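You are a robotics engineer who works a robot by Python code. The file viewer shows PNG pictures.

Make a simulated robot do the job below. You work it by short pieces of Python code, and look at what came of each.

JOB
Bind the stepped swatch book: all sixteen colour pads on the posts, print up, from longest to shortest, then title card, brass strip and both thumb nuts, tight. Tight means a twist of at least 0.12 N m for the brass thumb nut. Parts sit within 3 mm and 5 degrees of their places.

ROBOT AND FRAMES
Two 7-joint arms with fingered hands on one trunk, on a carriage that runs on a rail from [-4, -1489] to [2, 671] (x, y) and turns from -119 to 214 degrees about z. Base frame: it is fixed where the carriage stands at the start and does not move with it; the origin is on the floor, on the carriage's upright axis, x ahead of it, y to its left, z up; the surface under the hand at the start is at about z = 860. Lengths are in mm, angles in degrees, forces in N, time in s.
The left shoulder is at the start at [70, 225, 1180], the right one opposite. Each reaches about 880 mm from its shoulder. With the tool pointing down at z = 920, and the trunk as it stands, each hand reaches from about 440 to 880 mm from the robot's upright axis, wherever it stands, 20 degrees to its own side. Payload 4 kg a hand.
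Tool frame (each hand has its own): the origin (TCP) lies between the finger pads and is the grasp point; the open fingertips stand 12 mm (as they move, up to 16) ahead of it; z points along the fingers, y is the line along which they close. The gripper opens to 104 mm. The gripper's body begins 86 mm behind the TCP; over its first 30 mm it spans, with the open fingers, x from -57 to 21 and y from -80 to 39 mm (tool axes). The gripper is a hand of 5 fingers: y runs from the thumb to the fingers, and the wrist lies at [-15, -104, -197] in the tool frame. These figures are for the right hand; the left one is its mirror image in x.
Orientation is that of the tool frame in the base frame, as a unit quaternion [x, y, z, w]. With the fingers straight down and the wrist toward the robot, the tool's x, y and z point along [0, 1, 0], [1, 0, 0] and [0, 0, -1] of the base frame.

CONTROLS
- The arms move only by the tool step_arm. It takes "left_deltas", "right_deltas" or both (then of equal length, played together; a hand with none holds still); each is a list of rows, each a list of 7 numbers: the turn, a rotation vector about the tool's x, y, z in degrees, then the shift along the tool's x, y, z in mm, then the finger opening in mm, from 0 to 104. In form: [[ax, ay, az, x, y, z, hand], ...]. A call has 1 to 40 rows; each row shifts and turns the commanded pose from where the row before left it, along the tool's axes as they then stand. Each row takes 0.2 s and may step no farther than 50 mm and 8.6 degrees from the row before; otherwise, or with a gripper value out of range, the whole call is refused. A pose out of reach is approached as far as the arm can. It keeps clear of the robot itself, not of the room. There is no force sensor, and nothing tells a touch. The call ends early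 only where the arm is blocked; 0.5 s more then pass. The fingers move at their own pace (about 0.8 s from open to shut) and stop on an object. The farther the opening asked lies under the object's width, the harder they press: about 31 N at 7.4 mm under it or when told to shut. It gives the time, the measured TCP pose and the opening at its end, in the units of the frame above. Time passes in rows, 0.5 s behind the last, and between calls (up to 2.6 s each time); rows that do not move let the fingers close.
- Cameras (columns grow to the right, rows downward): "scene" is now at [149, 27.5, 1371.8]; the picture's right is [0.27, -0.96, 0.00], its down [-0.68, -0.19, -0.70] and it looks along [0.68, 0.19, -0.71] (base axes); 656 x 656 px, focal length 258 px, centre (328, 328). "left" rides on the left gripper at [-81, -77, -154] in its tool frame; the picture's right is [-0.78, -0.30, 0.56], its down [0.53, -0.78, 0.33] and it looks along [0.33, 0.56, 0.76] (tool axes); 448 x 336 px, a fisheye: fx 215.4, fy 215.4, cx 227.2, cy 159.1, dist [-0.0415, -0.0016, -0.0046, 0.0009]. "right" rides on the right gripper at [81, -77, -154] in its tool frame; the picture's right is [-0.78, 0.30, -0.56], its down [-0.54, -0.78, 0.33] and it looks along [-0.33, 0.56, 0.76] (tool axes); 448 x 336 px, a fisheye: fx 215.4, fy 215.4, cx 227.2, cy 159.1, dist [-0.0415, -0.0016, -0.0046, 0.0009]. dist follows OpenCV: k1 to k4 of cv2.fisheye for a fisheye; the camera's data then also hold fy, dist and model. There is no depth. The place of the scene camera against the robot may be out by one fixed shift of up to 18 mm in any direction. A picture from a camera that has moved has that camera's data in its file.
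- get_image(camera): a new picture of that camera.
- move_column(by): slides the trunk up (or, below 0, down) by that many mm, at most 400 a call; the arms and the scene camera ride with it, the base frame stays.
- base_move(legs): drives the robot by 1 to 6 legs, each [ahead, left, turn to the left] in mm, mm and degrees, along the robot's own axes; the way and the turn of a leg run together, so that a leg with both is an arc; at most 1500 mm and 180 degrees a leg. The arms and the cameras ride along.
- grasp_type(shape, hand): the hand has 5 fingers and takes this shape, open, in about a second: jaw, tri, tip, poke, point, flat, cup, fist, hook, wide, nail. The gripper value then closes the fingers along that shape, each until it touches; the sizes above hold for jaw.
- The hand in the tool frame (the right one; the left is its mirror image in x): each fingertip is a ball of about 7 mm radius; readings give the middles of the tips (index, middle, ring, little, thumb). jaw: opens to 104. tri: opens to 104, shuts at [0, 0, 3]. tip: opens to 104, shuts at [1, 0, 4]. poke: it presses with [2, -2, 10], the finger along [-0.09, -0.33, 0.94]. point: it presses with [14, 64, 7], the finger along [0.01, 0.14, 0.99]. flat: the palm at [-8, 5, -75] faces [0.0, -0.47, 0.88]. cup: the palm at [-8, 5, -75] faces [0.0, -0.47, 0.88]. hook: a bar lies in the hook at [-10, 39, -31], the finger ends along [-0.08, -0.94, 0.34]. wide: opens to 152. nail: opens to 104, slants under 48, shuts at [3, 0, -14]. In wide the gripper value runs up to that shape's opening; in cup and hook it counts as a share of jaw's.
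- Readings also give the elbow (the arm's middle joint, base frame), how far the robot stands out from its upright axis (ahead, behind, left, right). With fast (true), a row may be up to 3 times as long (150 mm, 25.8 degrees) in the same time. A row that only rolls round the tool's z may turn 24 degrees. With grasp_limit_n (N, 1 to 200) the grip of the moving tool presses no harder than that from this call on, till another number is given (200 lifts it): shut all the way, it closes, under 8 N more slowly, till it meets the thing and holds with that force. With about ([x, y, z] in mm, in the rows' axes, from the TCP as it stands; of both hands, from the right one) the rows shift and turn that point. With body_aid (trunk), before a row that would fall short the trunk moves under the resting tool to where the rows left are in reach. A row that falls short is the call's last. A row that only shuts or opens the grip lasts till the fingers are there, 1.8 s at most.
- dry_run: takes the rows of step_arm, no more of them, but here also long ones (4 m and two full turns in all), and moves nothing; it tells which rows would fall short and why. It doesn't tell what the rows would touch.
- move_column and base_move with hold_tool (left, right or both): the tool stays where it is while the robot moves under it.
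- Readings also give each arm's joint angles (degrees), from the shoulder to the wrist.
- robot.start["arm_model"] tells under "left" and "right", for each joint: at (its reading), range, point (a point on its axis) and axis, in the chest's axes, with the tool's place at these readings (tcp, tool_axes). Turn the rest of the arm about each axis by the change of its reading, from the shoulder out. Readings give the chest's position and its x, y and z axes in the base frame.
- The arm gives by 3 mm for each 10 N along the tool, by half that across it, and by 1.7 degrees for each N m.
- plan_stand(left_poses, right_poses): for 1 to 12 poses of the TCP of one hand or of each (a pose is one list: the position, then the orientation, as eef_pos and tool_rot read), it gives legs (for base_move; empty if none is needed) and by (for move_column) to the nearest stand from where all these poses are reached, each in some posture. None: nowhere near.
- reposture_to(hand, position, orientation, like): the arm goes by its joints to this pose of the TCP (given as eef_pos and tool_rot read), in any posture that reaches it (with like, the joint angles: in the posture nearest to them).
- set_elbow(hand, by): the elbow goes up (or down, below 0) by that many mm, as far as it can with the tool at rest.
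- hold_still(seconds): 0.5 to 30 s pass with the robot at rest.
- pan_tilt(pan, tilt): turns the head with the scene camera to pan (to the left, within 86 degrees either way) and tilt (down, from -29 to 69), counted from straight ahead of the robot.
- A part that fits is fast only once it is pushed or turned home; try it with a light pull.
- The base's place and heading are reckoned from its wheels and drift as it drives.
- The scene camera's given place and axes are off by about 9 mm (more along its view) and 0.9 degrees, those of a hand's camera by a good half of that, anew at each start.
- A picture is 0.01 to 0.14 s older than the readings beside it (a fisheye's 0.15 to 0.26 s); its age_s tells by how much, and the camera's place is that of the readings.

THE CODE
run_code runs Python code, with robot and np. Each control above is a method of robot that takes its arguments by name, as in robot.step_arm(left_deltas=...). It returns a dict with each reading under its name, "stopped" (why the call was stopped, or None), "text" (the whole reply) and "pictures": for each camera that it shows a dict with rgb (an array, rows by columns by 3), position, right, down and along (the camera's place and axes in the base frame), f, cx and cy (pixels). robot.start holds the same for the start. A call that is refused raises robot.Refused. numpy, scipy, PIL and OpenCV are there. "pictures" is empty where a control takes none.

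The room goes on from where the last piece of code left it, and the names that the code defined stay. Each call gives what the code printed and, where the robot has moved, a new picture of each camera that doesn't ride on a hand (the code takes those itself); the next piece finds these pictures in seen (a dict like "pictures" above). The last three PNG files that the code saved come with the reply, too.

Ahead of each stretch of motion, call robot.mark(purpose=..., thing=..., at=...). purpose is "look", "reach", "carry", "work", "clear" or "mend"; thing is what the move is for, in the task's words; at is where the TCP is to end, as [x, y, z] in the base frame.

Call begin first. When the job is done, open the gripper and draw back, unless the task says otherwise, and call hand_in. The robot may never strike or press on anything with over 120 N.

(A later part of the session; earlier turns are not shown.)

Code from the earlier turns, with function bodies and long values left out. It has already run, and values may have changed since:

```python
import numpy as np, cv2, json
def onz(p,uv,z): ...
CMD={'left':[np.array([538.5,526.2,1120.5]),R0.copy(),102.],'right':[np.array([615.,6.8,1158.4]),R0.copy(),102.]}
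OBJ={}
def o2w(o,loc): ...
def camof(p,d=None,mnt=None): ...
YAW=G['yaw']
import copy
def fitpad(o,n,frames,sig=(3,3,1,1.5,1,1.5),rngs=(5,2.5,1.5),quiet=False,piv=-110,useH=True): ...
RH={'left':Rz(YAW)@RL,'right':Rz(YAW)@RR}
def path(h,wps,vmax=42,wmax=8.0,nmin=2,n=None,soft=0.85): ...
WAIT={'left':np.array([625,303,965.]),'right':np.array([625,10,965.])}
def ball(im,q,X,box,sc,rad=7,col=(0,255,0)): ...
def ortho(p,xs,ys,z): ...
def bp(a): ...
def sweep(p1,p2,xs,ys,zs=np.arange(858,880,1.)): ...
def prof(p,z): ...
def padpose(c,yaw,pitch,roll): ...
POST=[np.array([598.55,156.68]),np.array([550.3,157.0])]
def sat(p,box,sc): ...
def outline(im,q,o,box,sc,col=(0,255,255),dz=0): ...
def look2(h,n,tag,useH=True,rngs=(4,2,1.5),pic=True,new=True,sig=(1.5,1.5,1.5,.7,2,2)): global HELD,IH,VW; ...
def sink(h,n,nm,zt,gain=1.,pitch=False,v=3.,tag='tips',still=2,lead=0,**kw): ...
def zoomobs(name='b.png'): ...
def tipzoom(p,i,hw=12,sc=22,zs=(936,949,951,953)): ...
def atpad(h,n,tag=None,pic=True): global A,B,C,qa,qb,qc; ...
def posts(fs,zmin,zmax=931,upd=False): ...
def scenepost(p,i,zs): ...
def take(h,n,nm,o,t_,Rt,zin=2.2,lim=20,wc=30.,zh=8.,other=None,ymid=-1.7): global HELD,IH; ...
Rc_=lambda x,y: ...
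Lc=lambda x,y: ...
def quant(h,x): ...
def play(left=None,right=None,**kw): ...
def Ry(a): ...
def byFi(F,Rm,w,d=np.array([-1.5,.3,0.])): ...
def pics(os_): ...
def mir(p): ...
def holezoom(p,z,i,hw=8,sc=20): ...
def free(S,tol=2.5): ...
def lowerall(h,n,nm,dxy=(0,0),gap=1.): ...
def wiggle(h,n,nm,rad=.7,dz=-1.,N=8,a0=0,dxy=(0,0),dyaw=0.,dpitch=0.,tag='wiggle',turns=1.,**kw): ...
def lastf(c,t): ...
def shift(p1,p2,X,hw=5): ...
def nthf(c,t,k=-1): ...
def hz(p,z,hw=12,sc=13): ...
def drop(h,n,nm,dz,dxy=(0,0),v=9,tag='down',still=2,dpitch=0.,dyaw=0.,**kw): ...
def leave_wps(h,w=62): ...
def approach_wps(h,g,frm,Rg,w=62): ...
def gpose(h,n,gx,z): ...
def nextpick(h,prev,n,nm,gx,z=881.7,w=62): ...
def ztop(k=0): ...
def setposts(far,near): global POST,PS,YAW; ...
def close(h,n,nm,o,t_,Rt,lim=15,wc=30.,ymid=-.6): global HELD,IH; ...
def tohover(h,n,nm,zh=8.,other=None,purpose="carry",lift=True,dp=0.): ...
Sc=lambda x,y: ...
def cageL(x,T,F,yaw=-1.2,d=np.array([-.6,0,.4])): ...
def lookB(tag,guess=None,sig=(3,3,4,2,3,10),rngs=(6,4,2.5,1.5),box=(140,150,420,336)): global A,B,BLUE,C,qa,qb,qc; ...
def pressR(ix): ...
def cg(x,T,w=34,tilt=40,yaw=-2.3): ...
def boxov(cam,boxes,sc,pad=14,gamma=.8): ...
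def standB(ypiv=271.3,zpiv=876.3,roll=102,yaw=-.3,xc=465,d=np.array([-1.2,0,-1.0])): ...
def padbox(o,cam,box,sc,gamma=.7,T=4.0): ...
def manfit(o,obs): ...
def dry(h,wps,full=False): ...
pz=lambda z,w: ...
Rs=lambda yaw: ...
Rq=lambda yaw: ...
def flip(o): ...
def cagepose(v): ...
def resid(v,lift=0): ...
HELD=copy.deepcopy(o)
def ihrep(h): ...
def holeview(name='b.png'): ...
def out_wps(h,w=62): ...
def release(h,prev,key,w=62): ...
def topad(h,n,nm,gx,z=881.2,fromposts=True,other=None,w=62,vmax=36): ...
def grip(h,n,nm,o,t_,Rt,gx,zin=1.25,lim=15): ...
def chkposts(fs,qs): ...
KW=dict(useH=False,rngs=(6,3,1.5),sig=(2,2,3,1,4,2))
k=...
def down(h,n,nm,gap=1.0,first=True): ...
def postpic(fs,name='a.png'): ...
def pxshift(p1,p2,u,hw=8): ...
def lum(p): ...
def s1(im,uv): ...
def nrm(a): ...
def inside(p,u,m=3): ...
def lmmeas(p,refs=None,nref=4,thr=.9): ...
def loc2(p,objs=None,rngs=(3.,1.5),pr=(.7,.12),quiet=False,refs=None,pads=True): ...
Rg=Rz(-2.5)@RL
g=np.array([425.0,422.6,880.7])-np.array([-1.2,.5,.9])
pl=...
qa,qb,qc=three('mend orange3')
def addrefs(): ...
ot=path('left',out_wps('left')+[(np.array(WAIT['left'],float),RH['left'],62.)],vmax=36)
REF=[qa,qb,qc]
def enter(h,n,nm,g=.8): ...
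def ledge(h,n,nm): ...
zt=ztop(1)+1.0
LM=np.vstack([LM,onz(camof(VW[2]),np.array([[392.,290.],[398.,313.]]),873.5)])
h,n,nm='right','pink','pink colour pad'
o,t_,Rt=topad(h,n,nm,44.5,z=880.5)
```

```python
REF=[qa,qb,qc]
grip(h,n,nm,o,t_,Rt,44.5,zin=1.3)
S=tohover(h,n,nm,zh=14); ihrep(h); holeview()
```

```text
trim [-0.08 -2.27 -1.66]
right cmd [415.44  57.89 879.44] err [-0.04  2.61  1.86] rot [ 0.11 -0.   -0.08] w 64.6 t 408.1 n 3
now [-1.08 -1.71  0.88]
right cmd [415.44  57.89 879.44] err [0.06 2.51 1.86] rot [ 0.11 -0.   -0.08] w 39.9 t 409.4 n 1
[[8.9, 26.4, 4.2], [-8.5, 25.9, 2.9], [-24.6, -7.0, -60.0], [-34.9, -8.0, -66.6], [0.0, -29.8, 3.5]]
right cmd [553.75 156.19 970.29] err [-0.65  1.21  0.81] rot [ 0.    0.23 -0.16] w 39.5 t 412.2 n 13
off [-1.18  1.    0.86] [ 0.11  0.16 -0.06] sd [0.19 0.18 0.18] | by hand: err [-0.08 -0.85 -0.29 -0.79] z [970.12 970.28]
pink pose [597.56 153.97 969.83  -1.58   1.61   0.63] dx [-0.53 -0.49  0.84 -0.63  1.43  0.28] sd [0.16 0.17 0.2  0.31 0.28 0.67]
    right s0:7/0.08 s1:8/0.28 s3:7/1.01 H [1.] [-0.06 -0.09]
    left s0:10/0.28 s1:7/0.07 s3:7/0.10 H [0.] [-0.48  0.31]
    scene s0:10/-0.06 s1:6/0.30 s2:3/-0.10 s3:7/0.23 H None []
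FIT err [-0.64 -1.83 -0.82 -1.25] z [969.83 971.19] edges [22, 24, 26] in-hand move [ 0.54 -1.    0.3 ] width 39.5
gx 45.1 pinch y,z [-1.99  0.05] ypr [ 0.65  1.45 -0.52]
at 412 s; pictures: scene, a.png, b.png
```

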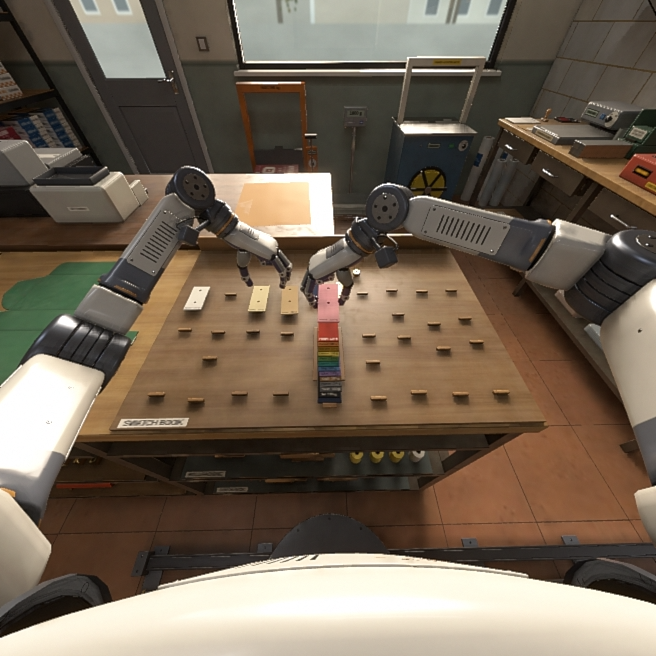

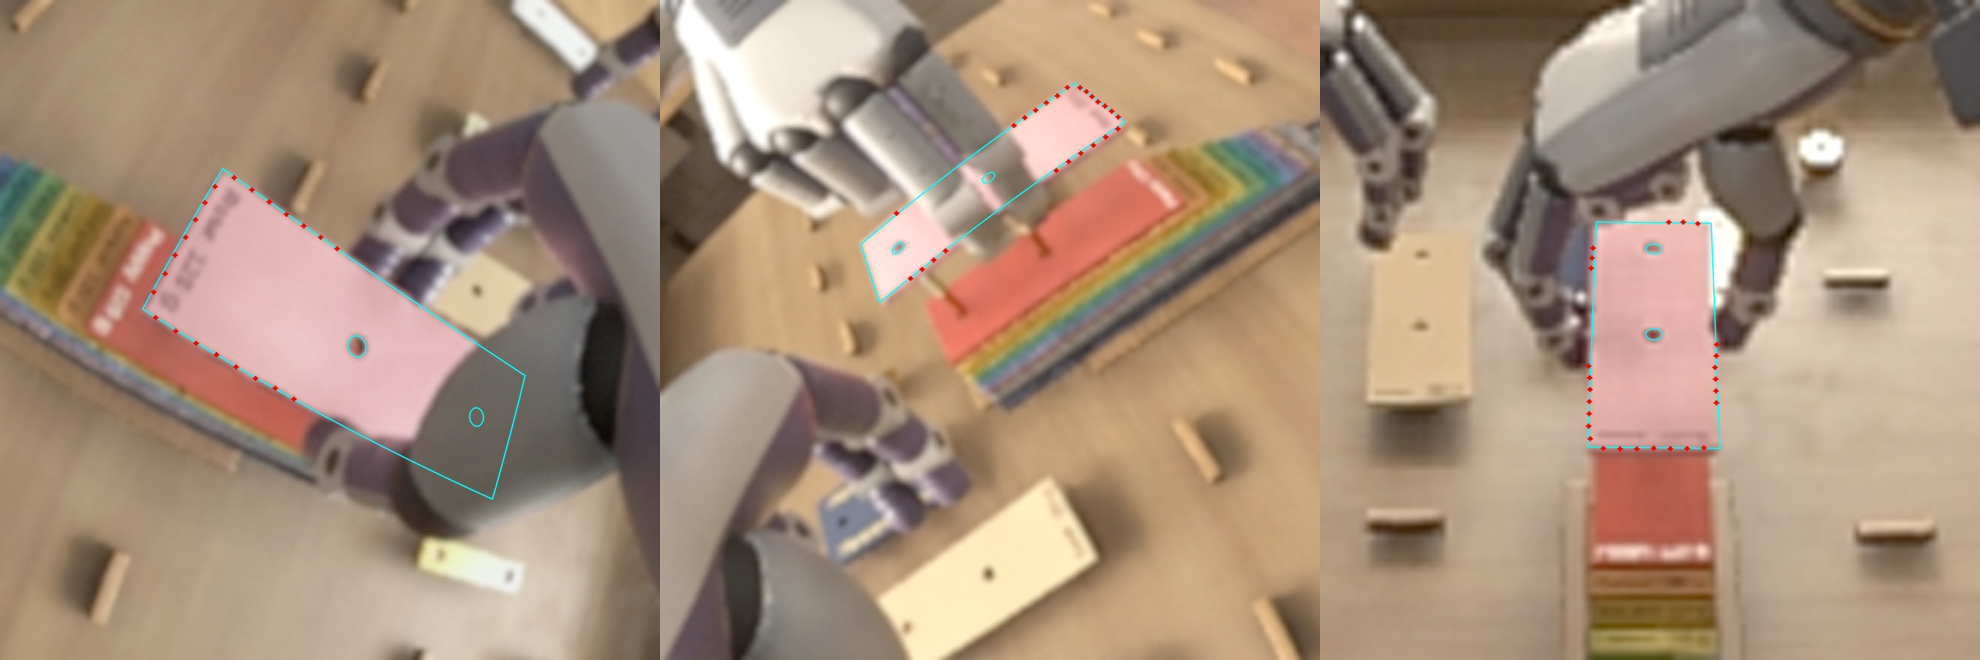

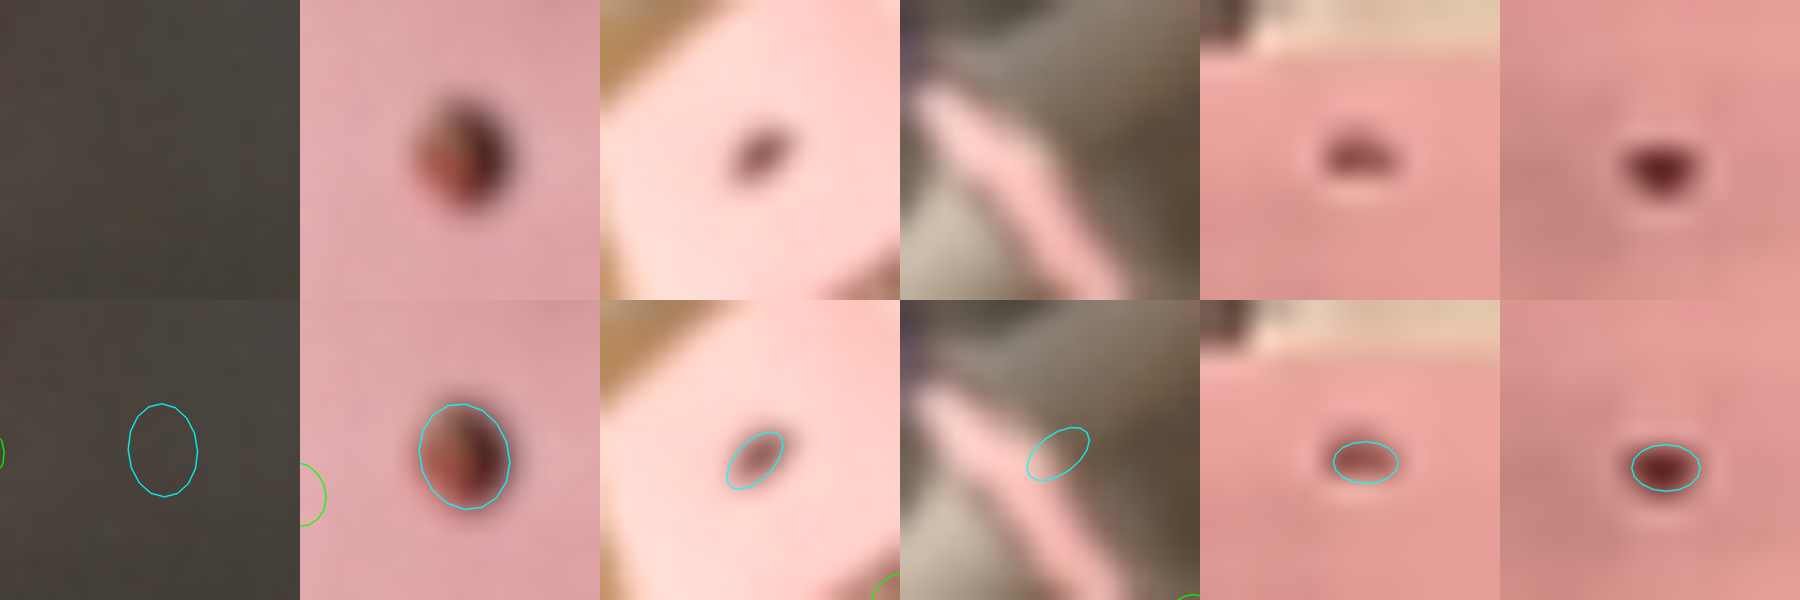

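```python
S,ok=enter(h,n,nm); print(ok)
```

```text
corr [  0.69   1.29 -14.5 ] [-0.03 -1.61  0.68]
right cmd [554.44 157.49 955.79] err [-0.14  0.91  1.41] rot [ 0.25  0.01 -0.15] w 39.5 t 413.3 n 5
off [-0.27  1.68  0.94] [0.06 0.03 0.  ] sd [0.16 0.16 0.17] | by hand: err [1.02 0.72 0.81 0.68] z [956.78 956.67]
pink pose [599.08 156.39 956.72  -0.91  -0.09   0.5 ] dx [-0.14 -0.07 -0.03 -0.08  0.04 -0.08] sd [0.16 0.17 0.2  0.3  0.28 0.63]
    right s0:7/0.00 s1:8/0.07 s3:7/1.00 H [1.] [-0.13  0.03]
    left s0:12/0.30 s1:9/-0.04 s2:7/0.33 s3:7/0.33 H [0.] [-0.34  0.25]
    scene s0:6/0.08 s1:6/0.41 s2:1/-0.21 s3:7/-0.24 H None []
FIT err [0.88 0.59 0.67 0.61] z [956.72 956.64] edges [22, 35, 20] in-hand move [ 0.14 -0.13  0.06] width 39.5
corr [-0.62 -0.49 -5.28] [-0.   -0.    0.02]
right cmd [553.82 157.   950.51] err [-0.72  1.6   2.59] rot [ 0.25  0.12 -0.05] w 39.5 t 414.6 n 6
off [-0.92  1.77  1.59] [ 0.19 -0.03 -0.01] sd [0.14 0.15 0.17] | by hand: err [-0.39  0.21 -0.6   0.22] z [952.13 952.  ]
pink pose [598.31 156.02 951.97  -0.92  -0.13   0.63] dx [ 0.51  0.03 -0.15 -0.02  0.01 -0.  ] sd [0.24 0.3  0.31 0.39 0.41 0.69]
    right s0:7/-0.02 s1:8/0.11 s3:7/0.17 H None []
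    left s0:9/0.07 s1:7/-0.07 s2:3/0.64 s3:7/0.07 H None []
    scene s0:7/0.22 s1:6/0.26 s2:1/0.07 s3:7/0.11 H None []
FIT err [ 0.11  0.22 -0.1   0.25] z [951.97 951.86] edges [22, 26, 21] in-hand move [-0.5   0.02  0.17] width 39.5
gx 45.5 pinch y,z [-2.02  0.23] ypr [ 0.74  1.51 -0.44]
True
at 415 s; pictures: scene, a.png, b.png
```

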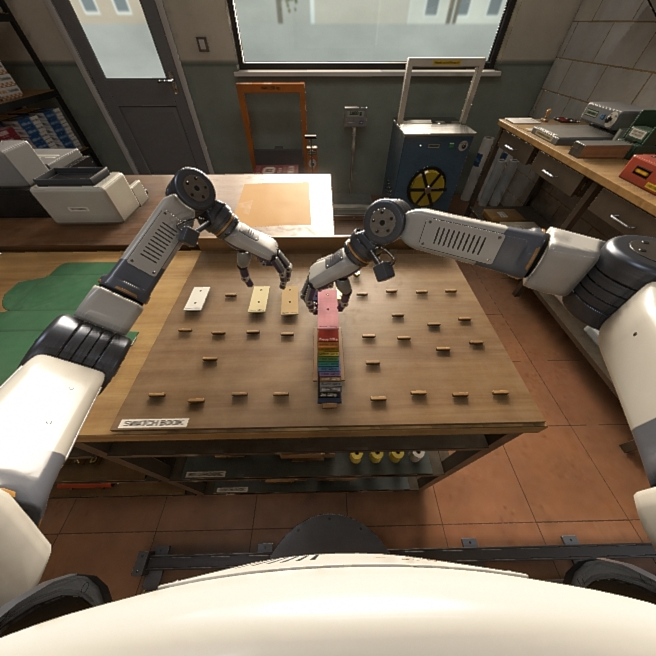

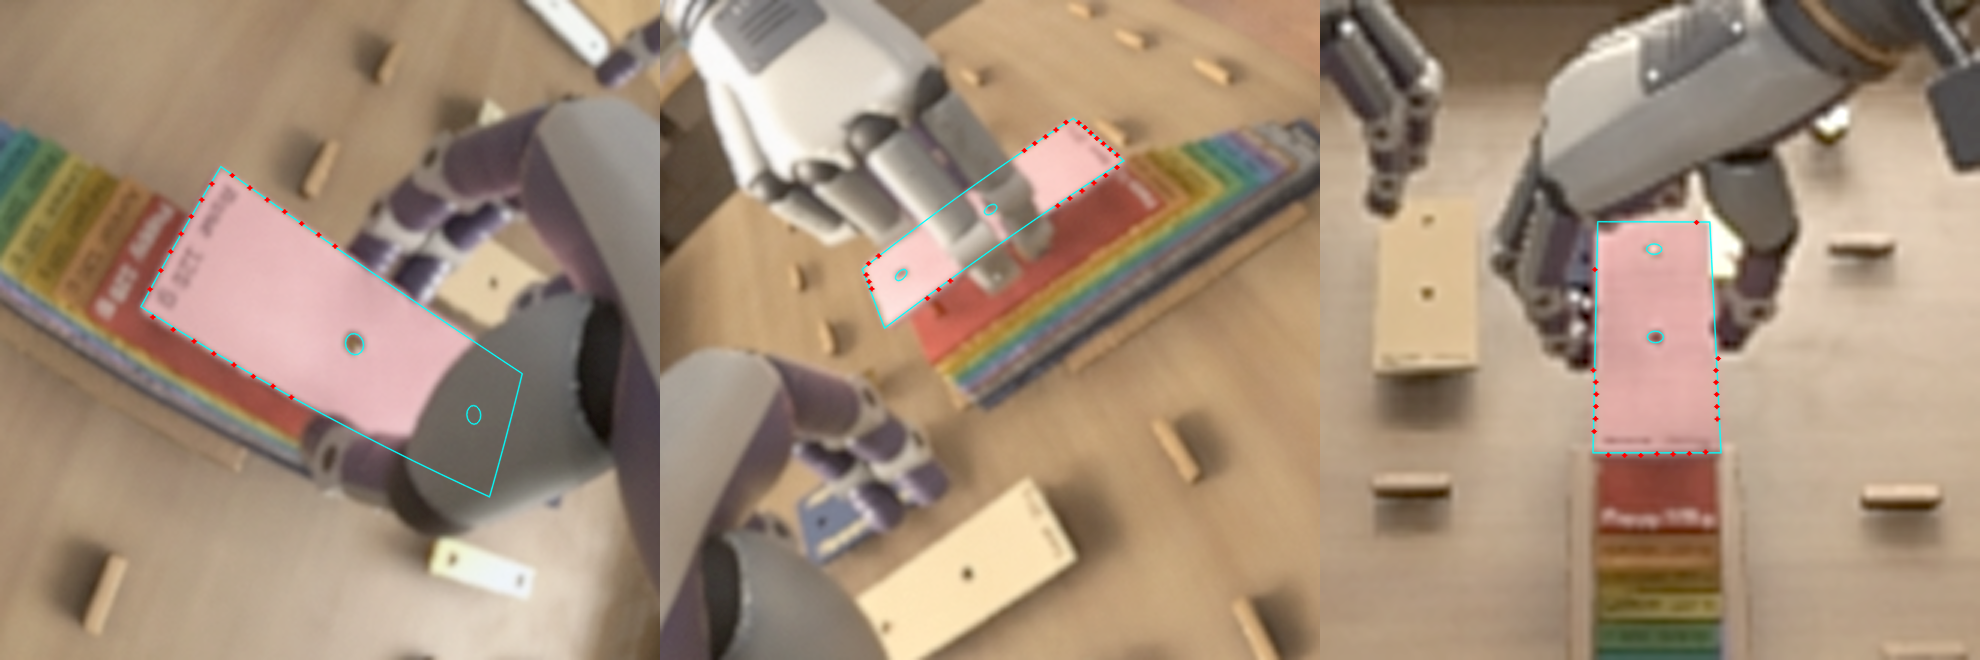

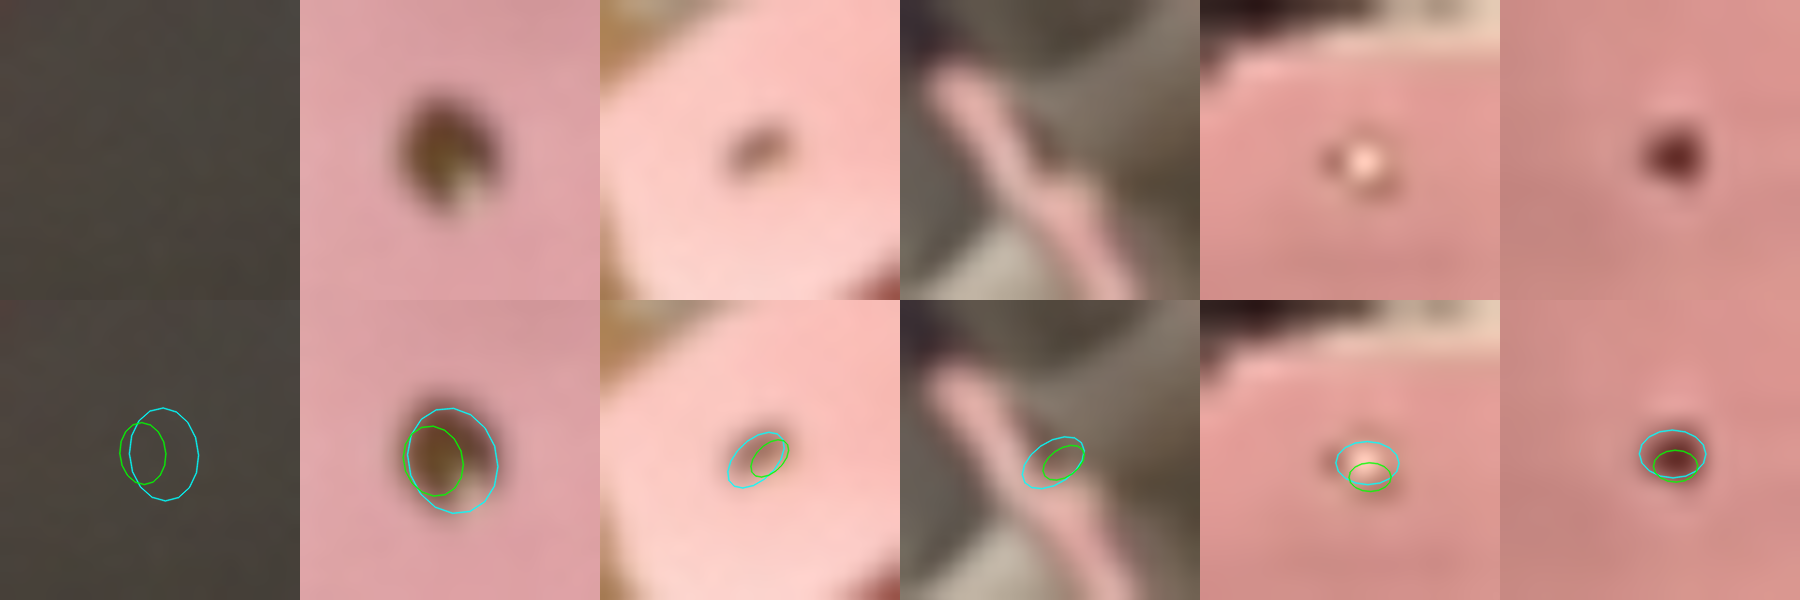

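```python
S,ok=ledge(h,n,nm); print(ok)
```

```text
corr [ -0.01  -0.15 -15.91] [-0.    0.    0.02]
right cmd [553.81 156.85 934.6 ] err [ 0.69 -1.25  2.8 ] rot [ 0.14  0.01 -0.18] w 39.5 t 415.7 n 5
off [-1.03  1.9   2.12] [ 0.12 -0.05 -0.03] sd [0.16 0.17 0.27] | by hand: err [-0.    0.2  -0.21  0.23] z [936.6  936.47]
pink pose [597.96 155.77 936.31  -0.83   0.17   0.78] dx [-0.24 -0.3  -0.03  0.1   0.32  0.22] sd [0.23 0.31 0.35 0.43 0.45 0.74]
    right s0:7/-0.18 s1:8/0.10 s3:7/0.27 H None []
    left s0:12/-0.18 s1:6/0.05 s2:7/0.30 s3:7/0.07 H None []
    scene s0:8/0.62 s1:6/-0.38 s3:7/-0.17 H None []
FIT err [-0.24 -0.03 -0.45 -0.08] z [936.31 936.45] edges [22, 32, 21] in-hand move [ 0.25 -0.23  0.28] width 39.5
gx 45.2 pinch y,z [-2.33  0.26] ypr [ 0.64  1.83 -0.66]
corr [ 0.26  0.06 -4.83] [-0.   -0.13 -0.05]
right cmd [554.08 156.91 929.77] err [0.82 1.69 1.73] rot [ 0.26  0.25 -0.14] w 39.5 t 417.6 n 8
off [-0.28  2.43  1.05] [0.1  0.1  0.02] sd [0.14 0.16 0.26] | by hand: err [0.77 0.56 0.56 0.51] z [930.4  930.56]
pink pose [598.73 156.54 930.41  -0.79   0.22   0.73] dx [-0.24  0.15  0.03  0.04  0.03 -0.02] sd [0.23 0.33 0.35 0.45 0.46 0.73]
    right s0:7/-0.05 s1:8/-0.13 s3:7/0.56 H None []
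    left s0:12/-0.11 s1:6/-0.01 s2:7/0.16 s3:7/-0.11 H None []
    scene s0:7/0.40 s1:7/0.23 s3:7/-0.06 H None []
FIT err [0.53 0.74 0.32 0.66] z [930.41 930.59] edges [22, 32, 21] in-hand move [ 0.24  0.18 -0.01] width 39.5
gx 45.0 pinch y,z [-2.18  0.23] ypr [ 0.61  1.86 -0.64]
True
at 418 s; pictures: scene, a.png, b.png
```

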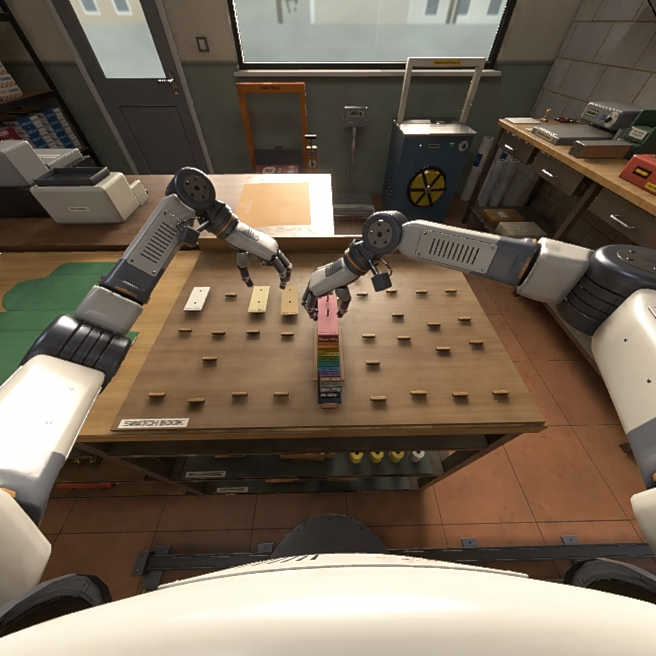

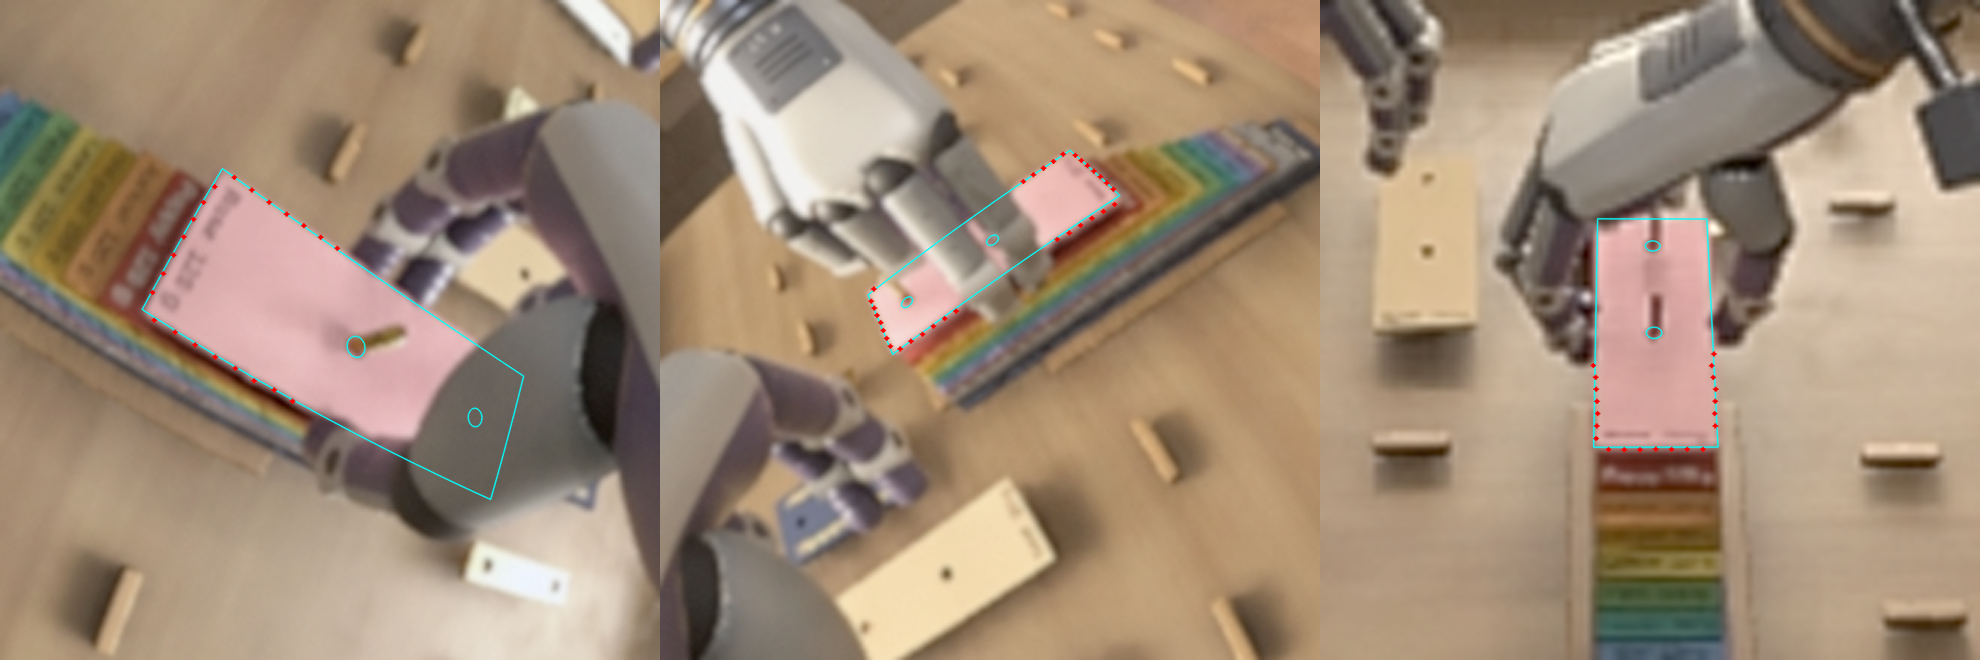

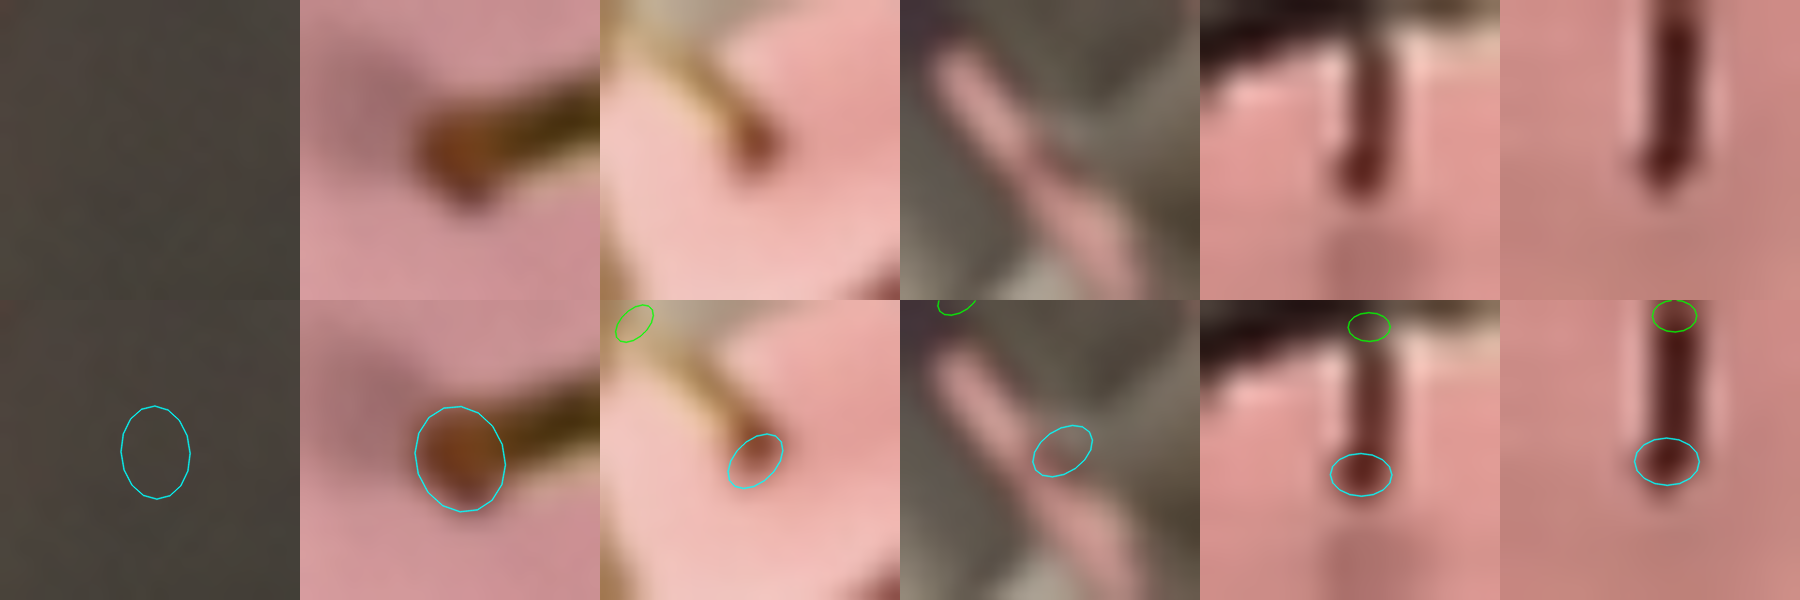

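```python
zt=ztop(1)+.8
S=drop(h,n,nm,zt-S['z'].mean(),dxy=(-.3,-.5),v=3,pic=False); print('want',zt)
assert abs(S['z'].mean()-zt)<1.5
release('right','pink colour pad','pink')
LM=np.vstack([LM,onz(camof(VW[2]),np.array([[373.,363.],[378.,398.]]),873.5)]); print(LM[-2:],addrefs())
h,n,nm='left','sand','sand colour pad'
OBJ['sand']['p'][5]=0; OBJ['sand']['p'][2]=880.
ot=path('right',out_wps('right')+[(np.array(WAIT['right'],float),RH['right'],62.)],vmax=36)
g,Rg=gpose(h,n,39.5,881.8); pl=path(h,approach_wps(h,g,CMD[h][0],Rg,56.),vmax=30)
k=max(0,len(ot)-len(pl)); pl=[CMD[h]]*k+pl; print(len(ot),len(pl))
robot.mark(purpose="reach",thing=nm,at=g.tolist()); play(left=pl+[pl[-1]]*2,right=ot)
o,t_,Rt=atpad(h,n)
chkposts([qa,qb],qc)
postpic([REF[2],qc],'b.png')
```

```text
right cmd [553.78 156.41 924.27] err [0.42 2.89 3.63] rot [ 0.25  0.25 -0.02] w 39.4 t 418.5 n 4
Traceback (most recent call last):
  File "code264", line 2, in <module>
    S=drop(h,n,nm,zt-S['z'].mean(),dxy=(-.3,-.5),v=3,pic=False); print('want',zt)
  File "code134", line 7, in drop
    play(**{h:pl+[pl[-1]]*still}); kw.setdefault('useH',False); kw.setdefault('rngs',(6,3,1.5)); kw.setdefault('sig',(2,2,3,1,4,2))
    ~~~~^^^^^^^^^^^^^^^^^^^^^^^^^
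  File "code108", line 14, in play
    def play(left=None,right=None,**kw): return _play1(left=quant('left',left),right=quant('right',right),**kw)
                                                ~~~~~~^^^^^^^^^^^^^^^^^^^^^^^^^^^^^^^^^^^^^^^^^^^^^^^^^^^^^^^^^
  File "code39", line 9, in play
    if e>tol or er>tol*.4 or r['stopped']: raise Off('%s is off by %.1f mm, %.1f deg'%(h,e,er))
                                           ^^^^^^^^^^^^^^^^^^^^^^^^^^^^^^^^^^^^^^^^^^^^^^^^^^^^
Off: right is off by 4.7 mm, 0.4 deg
at 419 s; pictures: scene
```

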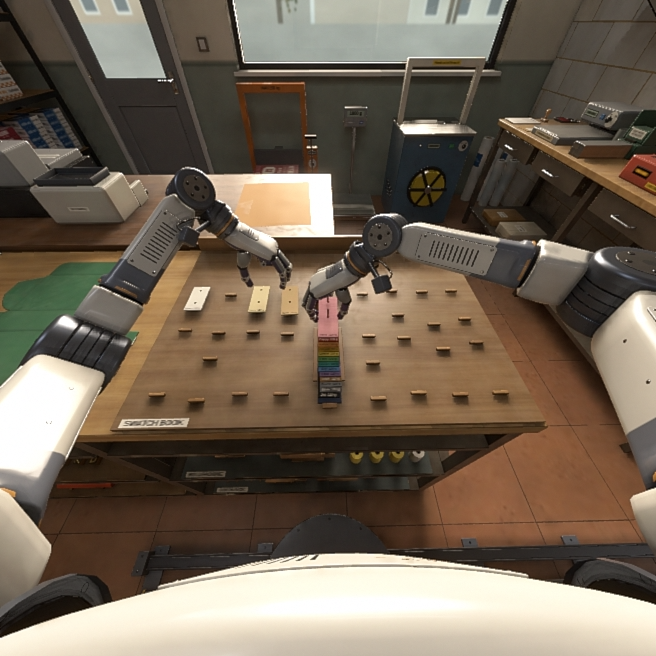

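```python
S=look2(h,n,'down',**KW); ihrep(h); print('want',zt,'tail',o2w(HELD,[HELD['e']-HELD['L'],0,0])[2])
```

```text
off [-0.75  2.36  2.44] [0.05 0.18 0.05] sd [0.14 0.17 0.26] | by hand: err [-0.24  0.19 -0.45  0.08] z [926.23 926.49]
pink pose [597.98 155.49 927.88  -1.5   -2.05   0.44] dx [ 0.06  0.08 -0.2  -0.74 -2.35 -0.23] sd [0.24 0.28 0.37 0.4  0.48 0.74]
    right s0:7/-0.12 s1:9/0.03 s3:7/0.39 H None []
    left s0:12/-0.07 s1:6/-0.05 s2:7/0.42 s3:7/0.10 H None []
    scene s0:7/0.39 s1:8/-0.03 s3:7/0.03 H None []
FIT err [-0.22 -0.31 -0.39  0.21] z [927.88 926.15] edges [23, 32, 22] in-hand move [-0.06 -0.49 -1.64] width 39.4
gx 45.0 pinch y,z [-2.09  0.44] ypr [ 1.34 -0.49 -0.38]
want 925.0 tail 924.1228628278176
at 419 s; pictures: a.png
```

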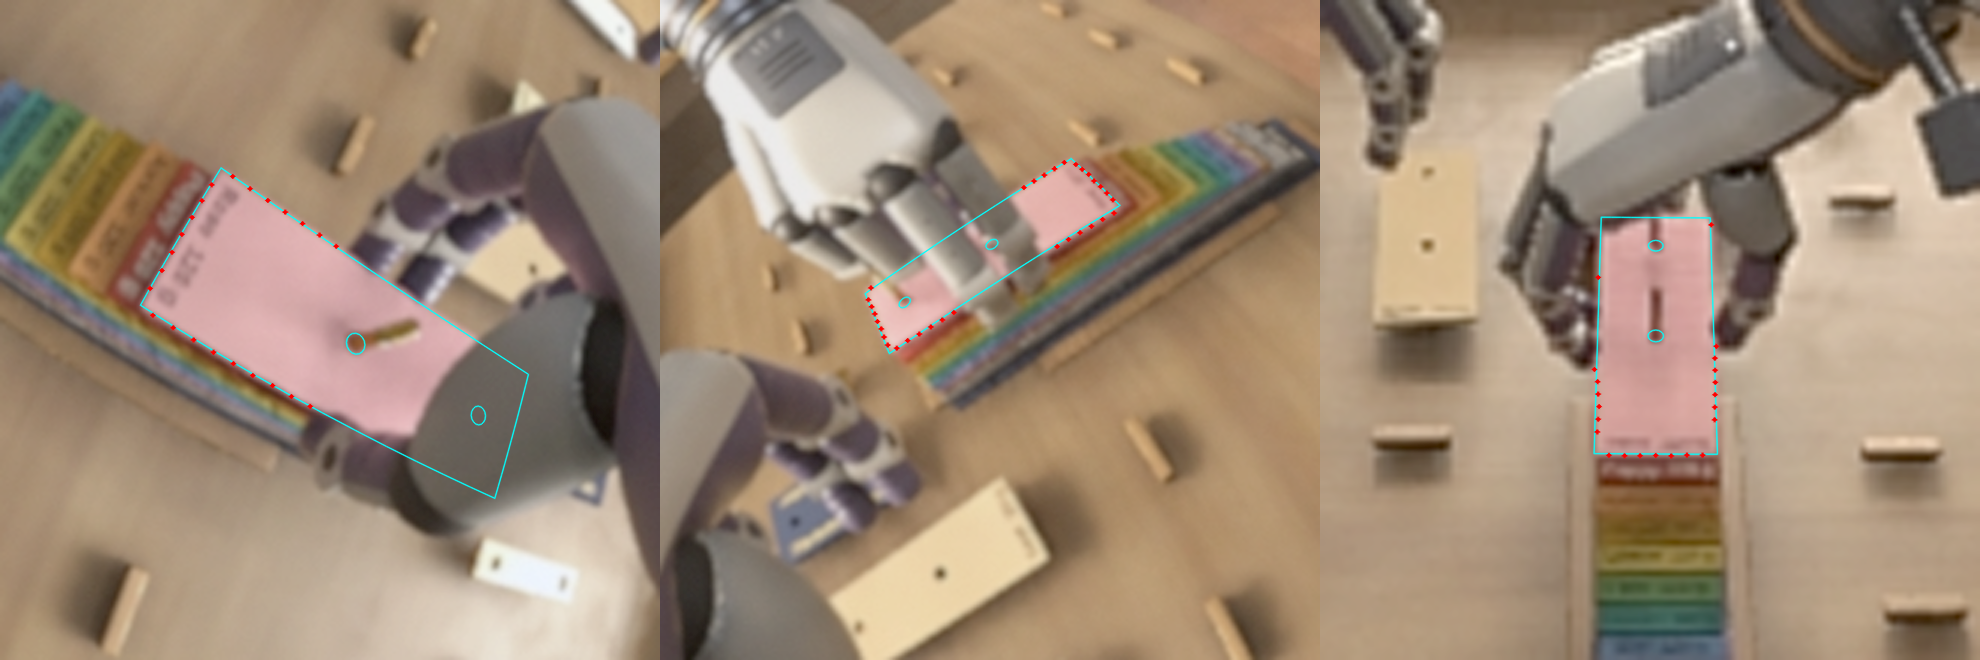

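```python
PK=copy.deepcopy(HELD); PK.pop('M',None)
release('right','pink colour pad','pink')
LM=np.vstack([LM,onz(camof(VW[2]),np.array([[373.,363.],[378.,398.]]),873.5)]); print(LM[-2:],addrefs())
h,n,nm='left','sand','sand colour pad'
OBJ['sand']['p'][5]=0; OBJ['sand']['p'][2]=880.
ot=path('right',out_wps('right')+[(np.array(WAIT['right'],float),RH['right'],62.)],vmax=36)
g,Rg=gpose(h,n,39.5,881.8); pl=path(h,approach_wps(h,g,CMD[h][0],Rg,56.),vmax=30)
k=max(0,len(ot)-len(pl)); pl=[CMD[h]]*k+pl; print(len(ot),len(pl))
robot.mark(purpose="reach",thing=nm,at=g.tolist()); play(left=pl+[pl[-1]]*2,right=ot)
o,t_,Rt=atpad(h,n)
chkposts([qa,qb],qc)
def toppad(o,n,fs):
    o=copy.deepcopy(o); o.pop('M',None); o['p']=np.r_[POST[0],ztop(),YAW,0,0]; o=fitpad(o,n,fs,sig=(1.5,1.5,2,1.5,2,1.5),rngs=(4,2,1.5),useH=False,piv=-24); print('want',ztop(),'holes',o2w(o,[[0,0,0],[-48.3,0,0]]).ravel()); return o
tp=toppad(PK,'pink',[qa,qb,qc])
postpic([REF[2],qc],'b.png')
```

```text
right cmd [553.78 156.41 924.27] err [0.32 2.59 3.53] rot [ 0.26  0.14 -0.14] w 62.0 t 419.9 n 1
[[453.44  56.63 873.5 ]
 [369.59  58.16 873.5 ]] 14
10 10
left cmd [659.17 255.6  881.3 ] err [-0.67 -1.7   0.5 ] rot [-0.23  0.11 -0.28] w 56.4 t 422.8 n 12
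right cmd [625.  10. 965.] err [0.3 1.1 0.3] rot [ 0.23 -0.12  0.01] w 62.0 t 422.8 n 12
right at sand d [-0.98 -0.5  -0.34 -0.17  0.02 -0.03] sd [0.25 0.22 0.25 0.1  0.14 0.04] n 45 lm 4 rms 0.45
left at sand d [ 0.41  0.15  1.41  0.14 -0.19 -0.  ] sd [0.13 0.08 0.17 0.06 0.12 0.04] n 71 lm 3 rms 0.5
scene at sand d [-0.64  0.58 -0.03 -0.03 -0.03 -0.03] sd [0.34 0.54 0.33 0.04 0.04 0.03] n 130 lm 22 rms 0.54
off [-0.46 -0.52  0.76]
sand pose [698.78 259.75 880.3    3.15  -0.     0.04] dx [ 0.55  0.26  0.14 -0.23 -0.08  0.04] sd [0.33 0.38 0.23 0.5  0.19 0.29]
    right s0:9/-0.02 s1:4/-0.38 s3:7/-0.35 H None []
    left s0:7/0.14 s1:5/-0.04 s3:7/0.11 H None []
    scene s0:11/-0.26 s1:16/-0.05 s2:3/-1.34 s3:6/0.04 H None []
in hand [40.26 -2.38  1.82]
scene y: far -0.31 [-0.  -0.1 -0.2 -0.3 -0.4 -0.4 -0.5 -0.5]  near -0.03 [ 0.1 -0.  -0.1 -0.1 -0.1 -0.1 -0.1 -0.1]
pink pose [597.58 155.32 923.38  -0.78  -0.06   0.68] dx [-0.62 -0.53 -0.85  0.11 -0.06  0.68] sd [0.19 0.18 0.16 0.25 0.22 0.35]
    right s0:19/-0.09 s1:20/-0.07 s2:7/0.08 s3:7/0.35 H None []
    left s0:20/0.20 s1:17/-0.05 s2:7/0.50 s3:5/0.36 H None []
    scene s0:20/-0.20 s1:20/0.03 s2:6/-0.00 s3:7/0.59 H None []
want 924.2 holes [597.58 155.32 923.38 549.29 155.98 923.33]
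at 423 s; pictures: scene, a.png, b.png
```

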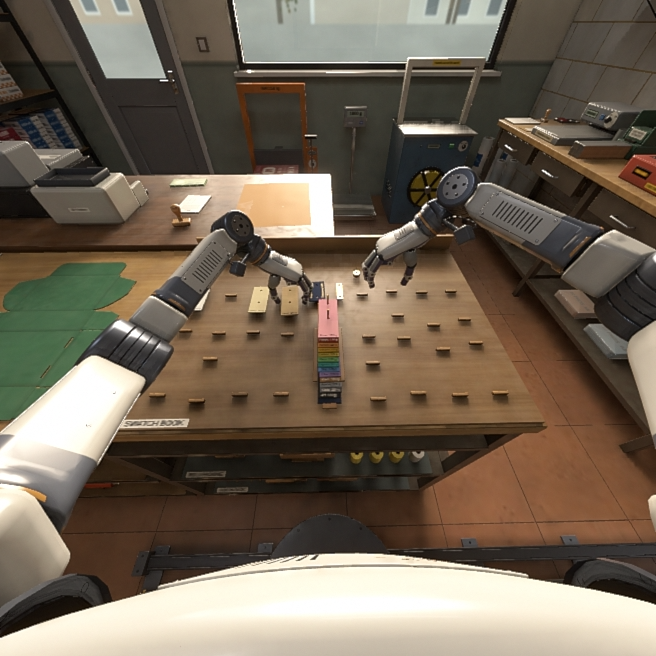

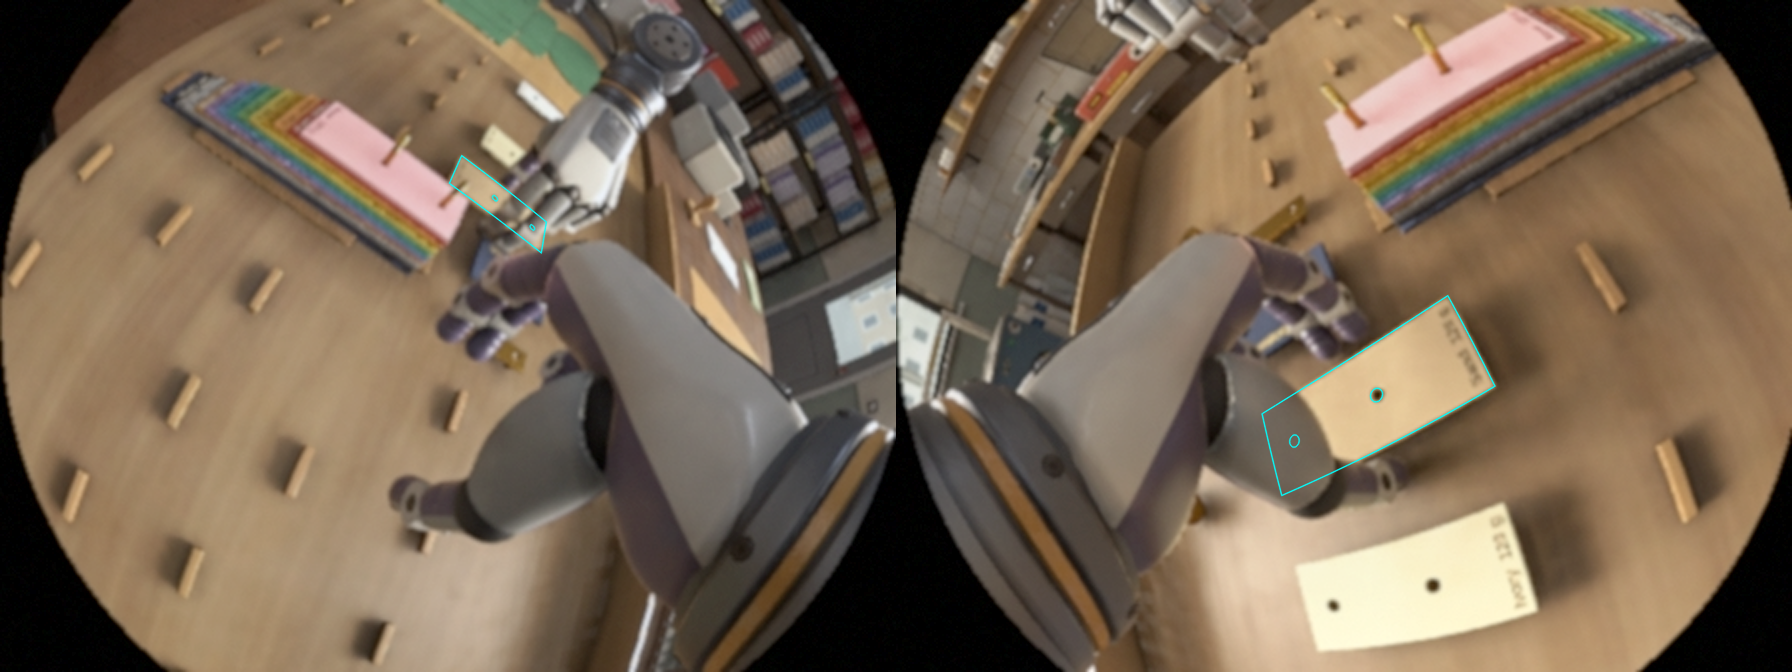

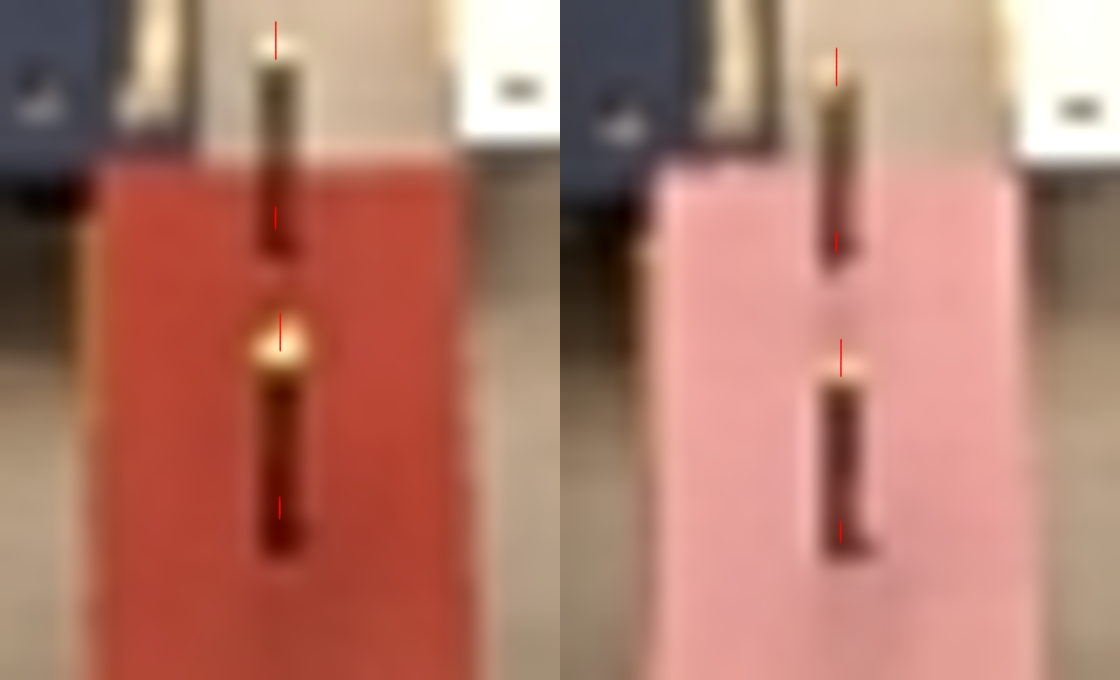

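```python
TI=OBJ.pop('title'); REF=[qa,qb,qc]
close(h,n,nm,o,t_,Rt,15,ymid=-1.8)
S=tohover(h,n,nm,zh=14); ihrep(h); holeview()
```

```text
left cmd [659.17 255.6  881.3 ] err [-0.67 -1.8   0.4 ] rot [-0.24  0.22 -0.28] w 39.8 t 423.9 n 1
[[-9.8, 27.2, 3.6], [7.8, 27.3, 4.5], [25.4, -7.4, -60.4], [36.9, -7.6, -66.6], [-0.2, -27.0, 3.1]]
left cmd [558.62 154.54 969.98] err [-1.62  0.06  1.02] rot [-0.11  0.   -0.03] w 39.3 t 426.4 n 12
off [-0.14  1.9   1.62] [-0.06  0.14 -0.1 ] sd [0.28 0.22 0.32] | by hand: err [0.56 1.83 0.35 1.92] z [969.68 969.87]
sand pose [597.32 155.14 970.9   -1.1   -0.27  -0.85] dx [-1.43 -2.42  0.87 -0.1  -0.5  -0.92] sd [0.16 0.18 0.2  0.35 0.3  0.69]
    left s0:6/-1.22 s1:5/0.19 s3:3/-0.49 H [1.] [ 0.43 -0.02]
    right s0:8/-0.05 s1:10/0.18 s2:6/-0.02 s3:7/0.19 H [0.] [0.29 0.35]
    scene s0:5/0.53 s1:8/-0.16 s2:5/0.47 s3:6/-1.34 H None []
FIT err [-0.88 -0.66 -1.08 -0.49] z [970.9  970.67] edges [14, 31, 24] in-hand move [-1.4   2.52 -1.22] width 39.3
gx 38.9 pinch y,z [0.56 0.88] ypr [ 0.23  0.41 -0.79]
at 426 s; pictures: scene, a.png, b.png
```

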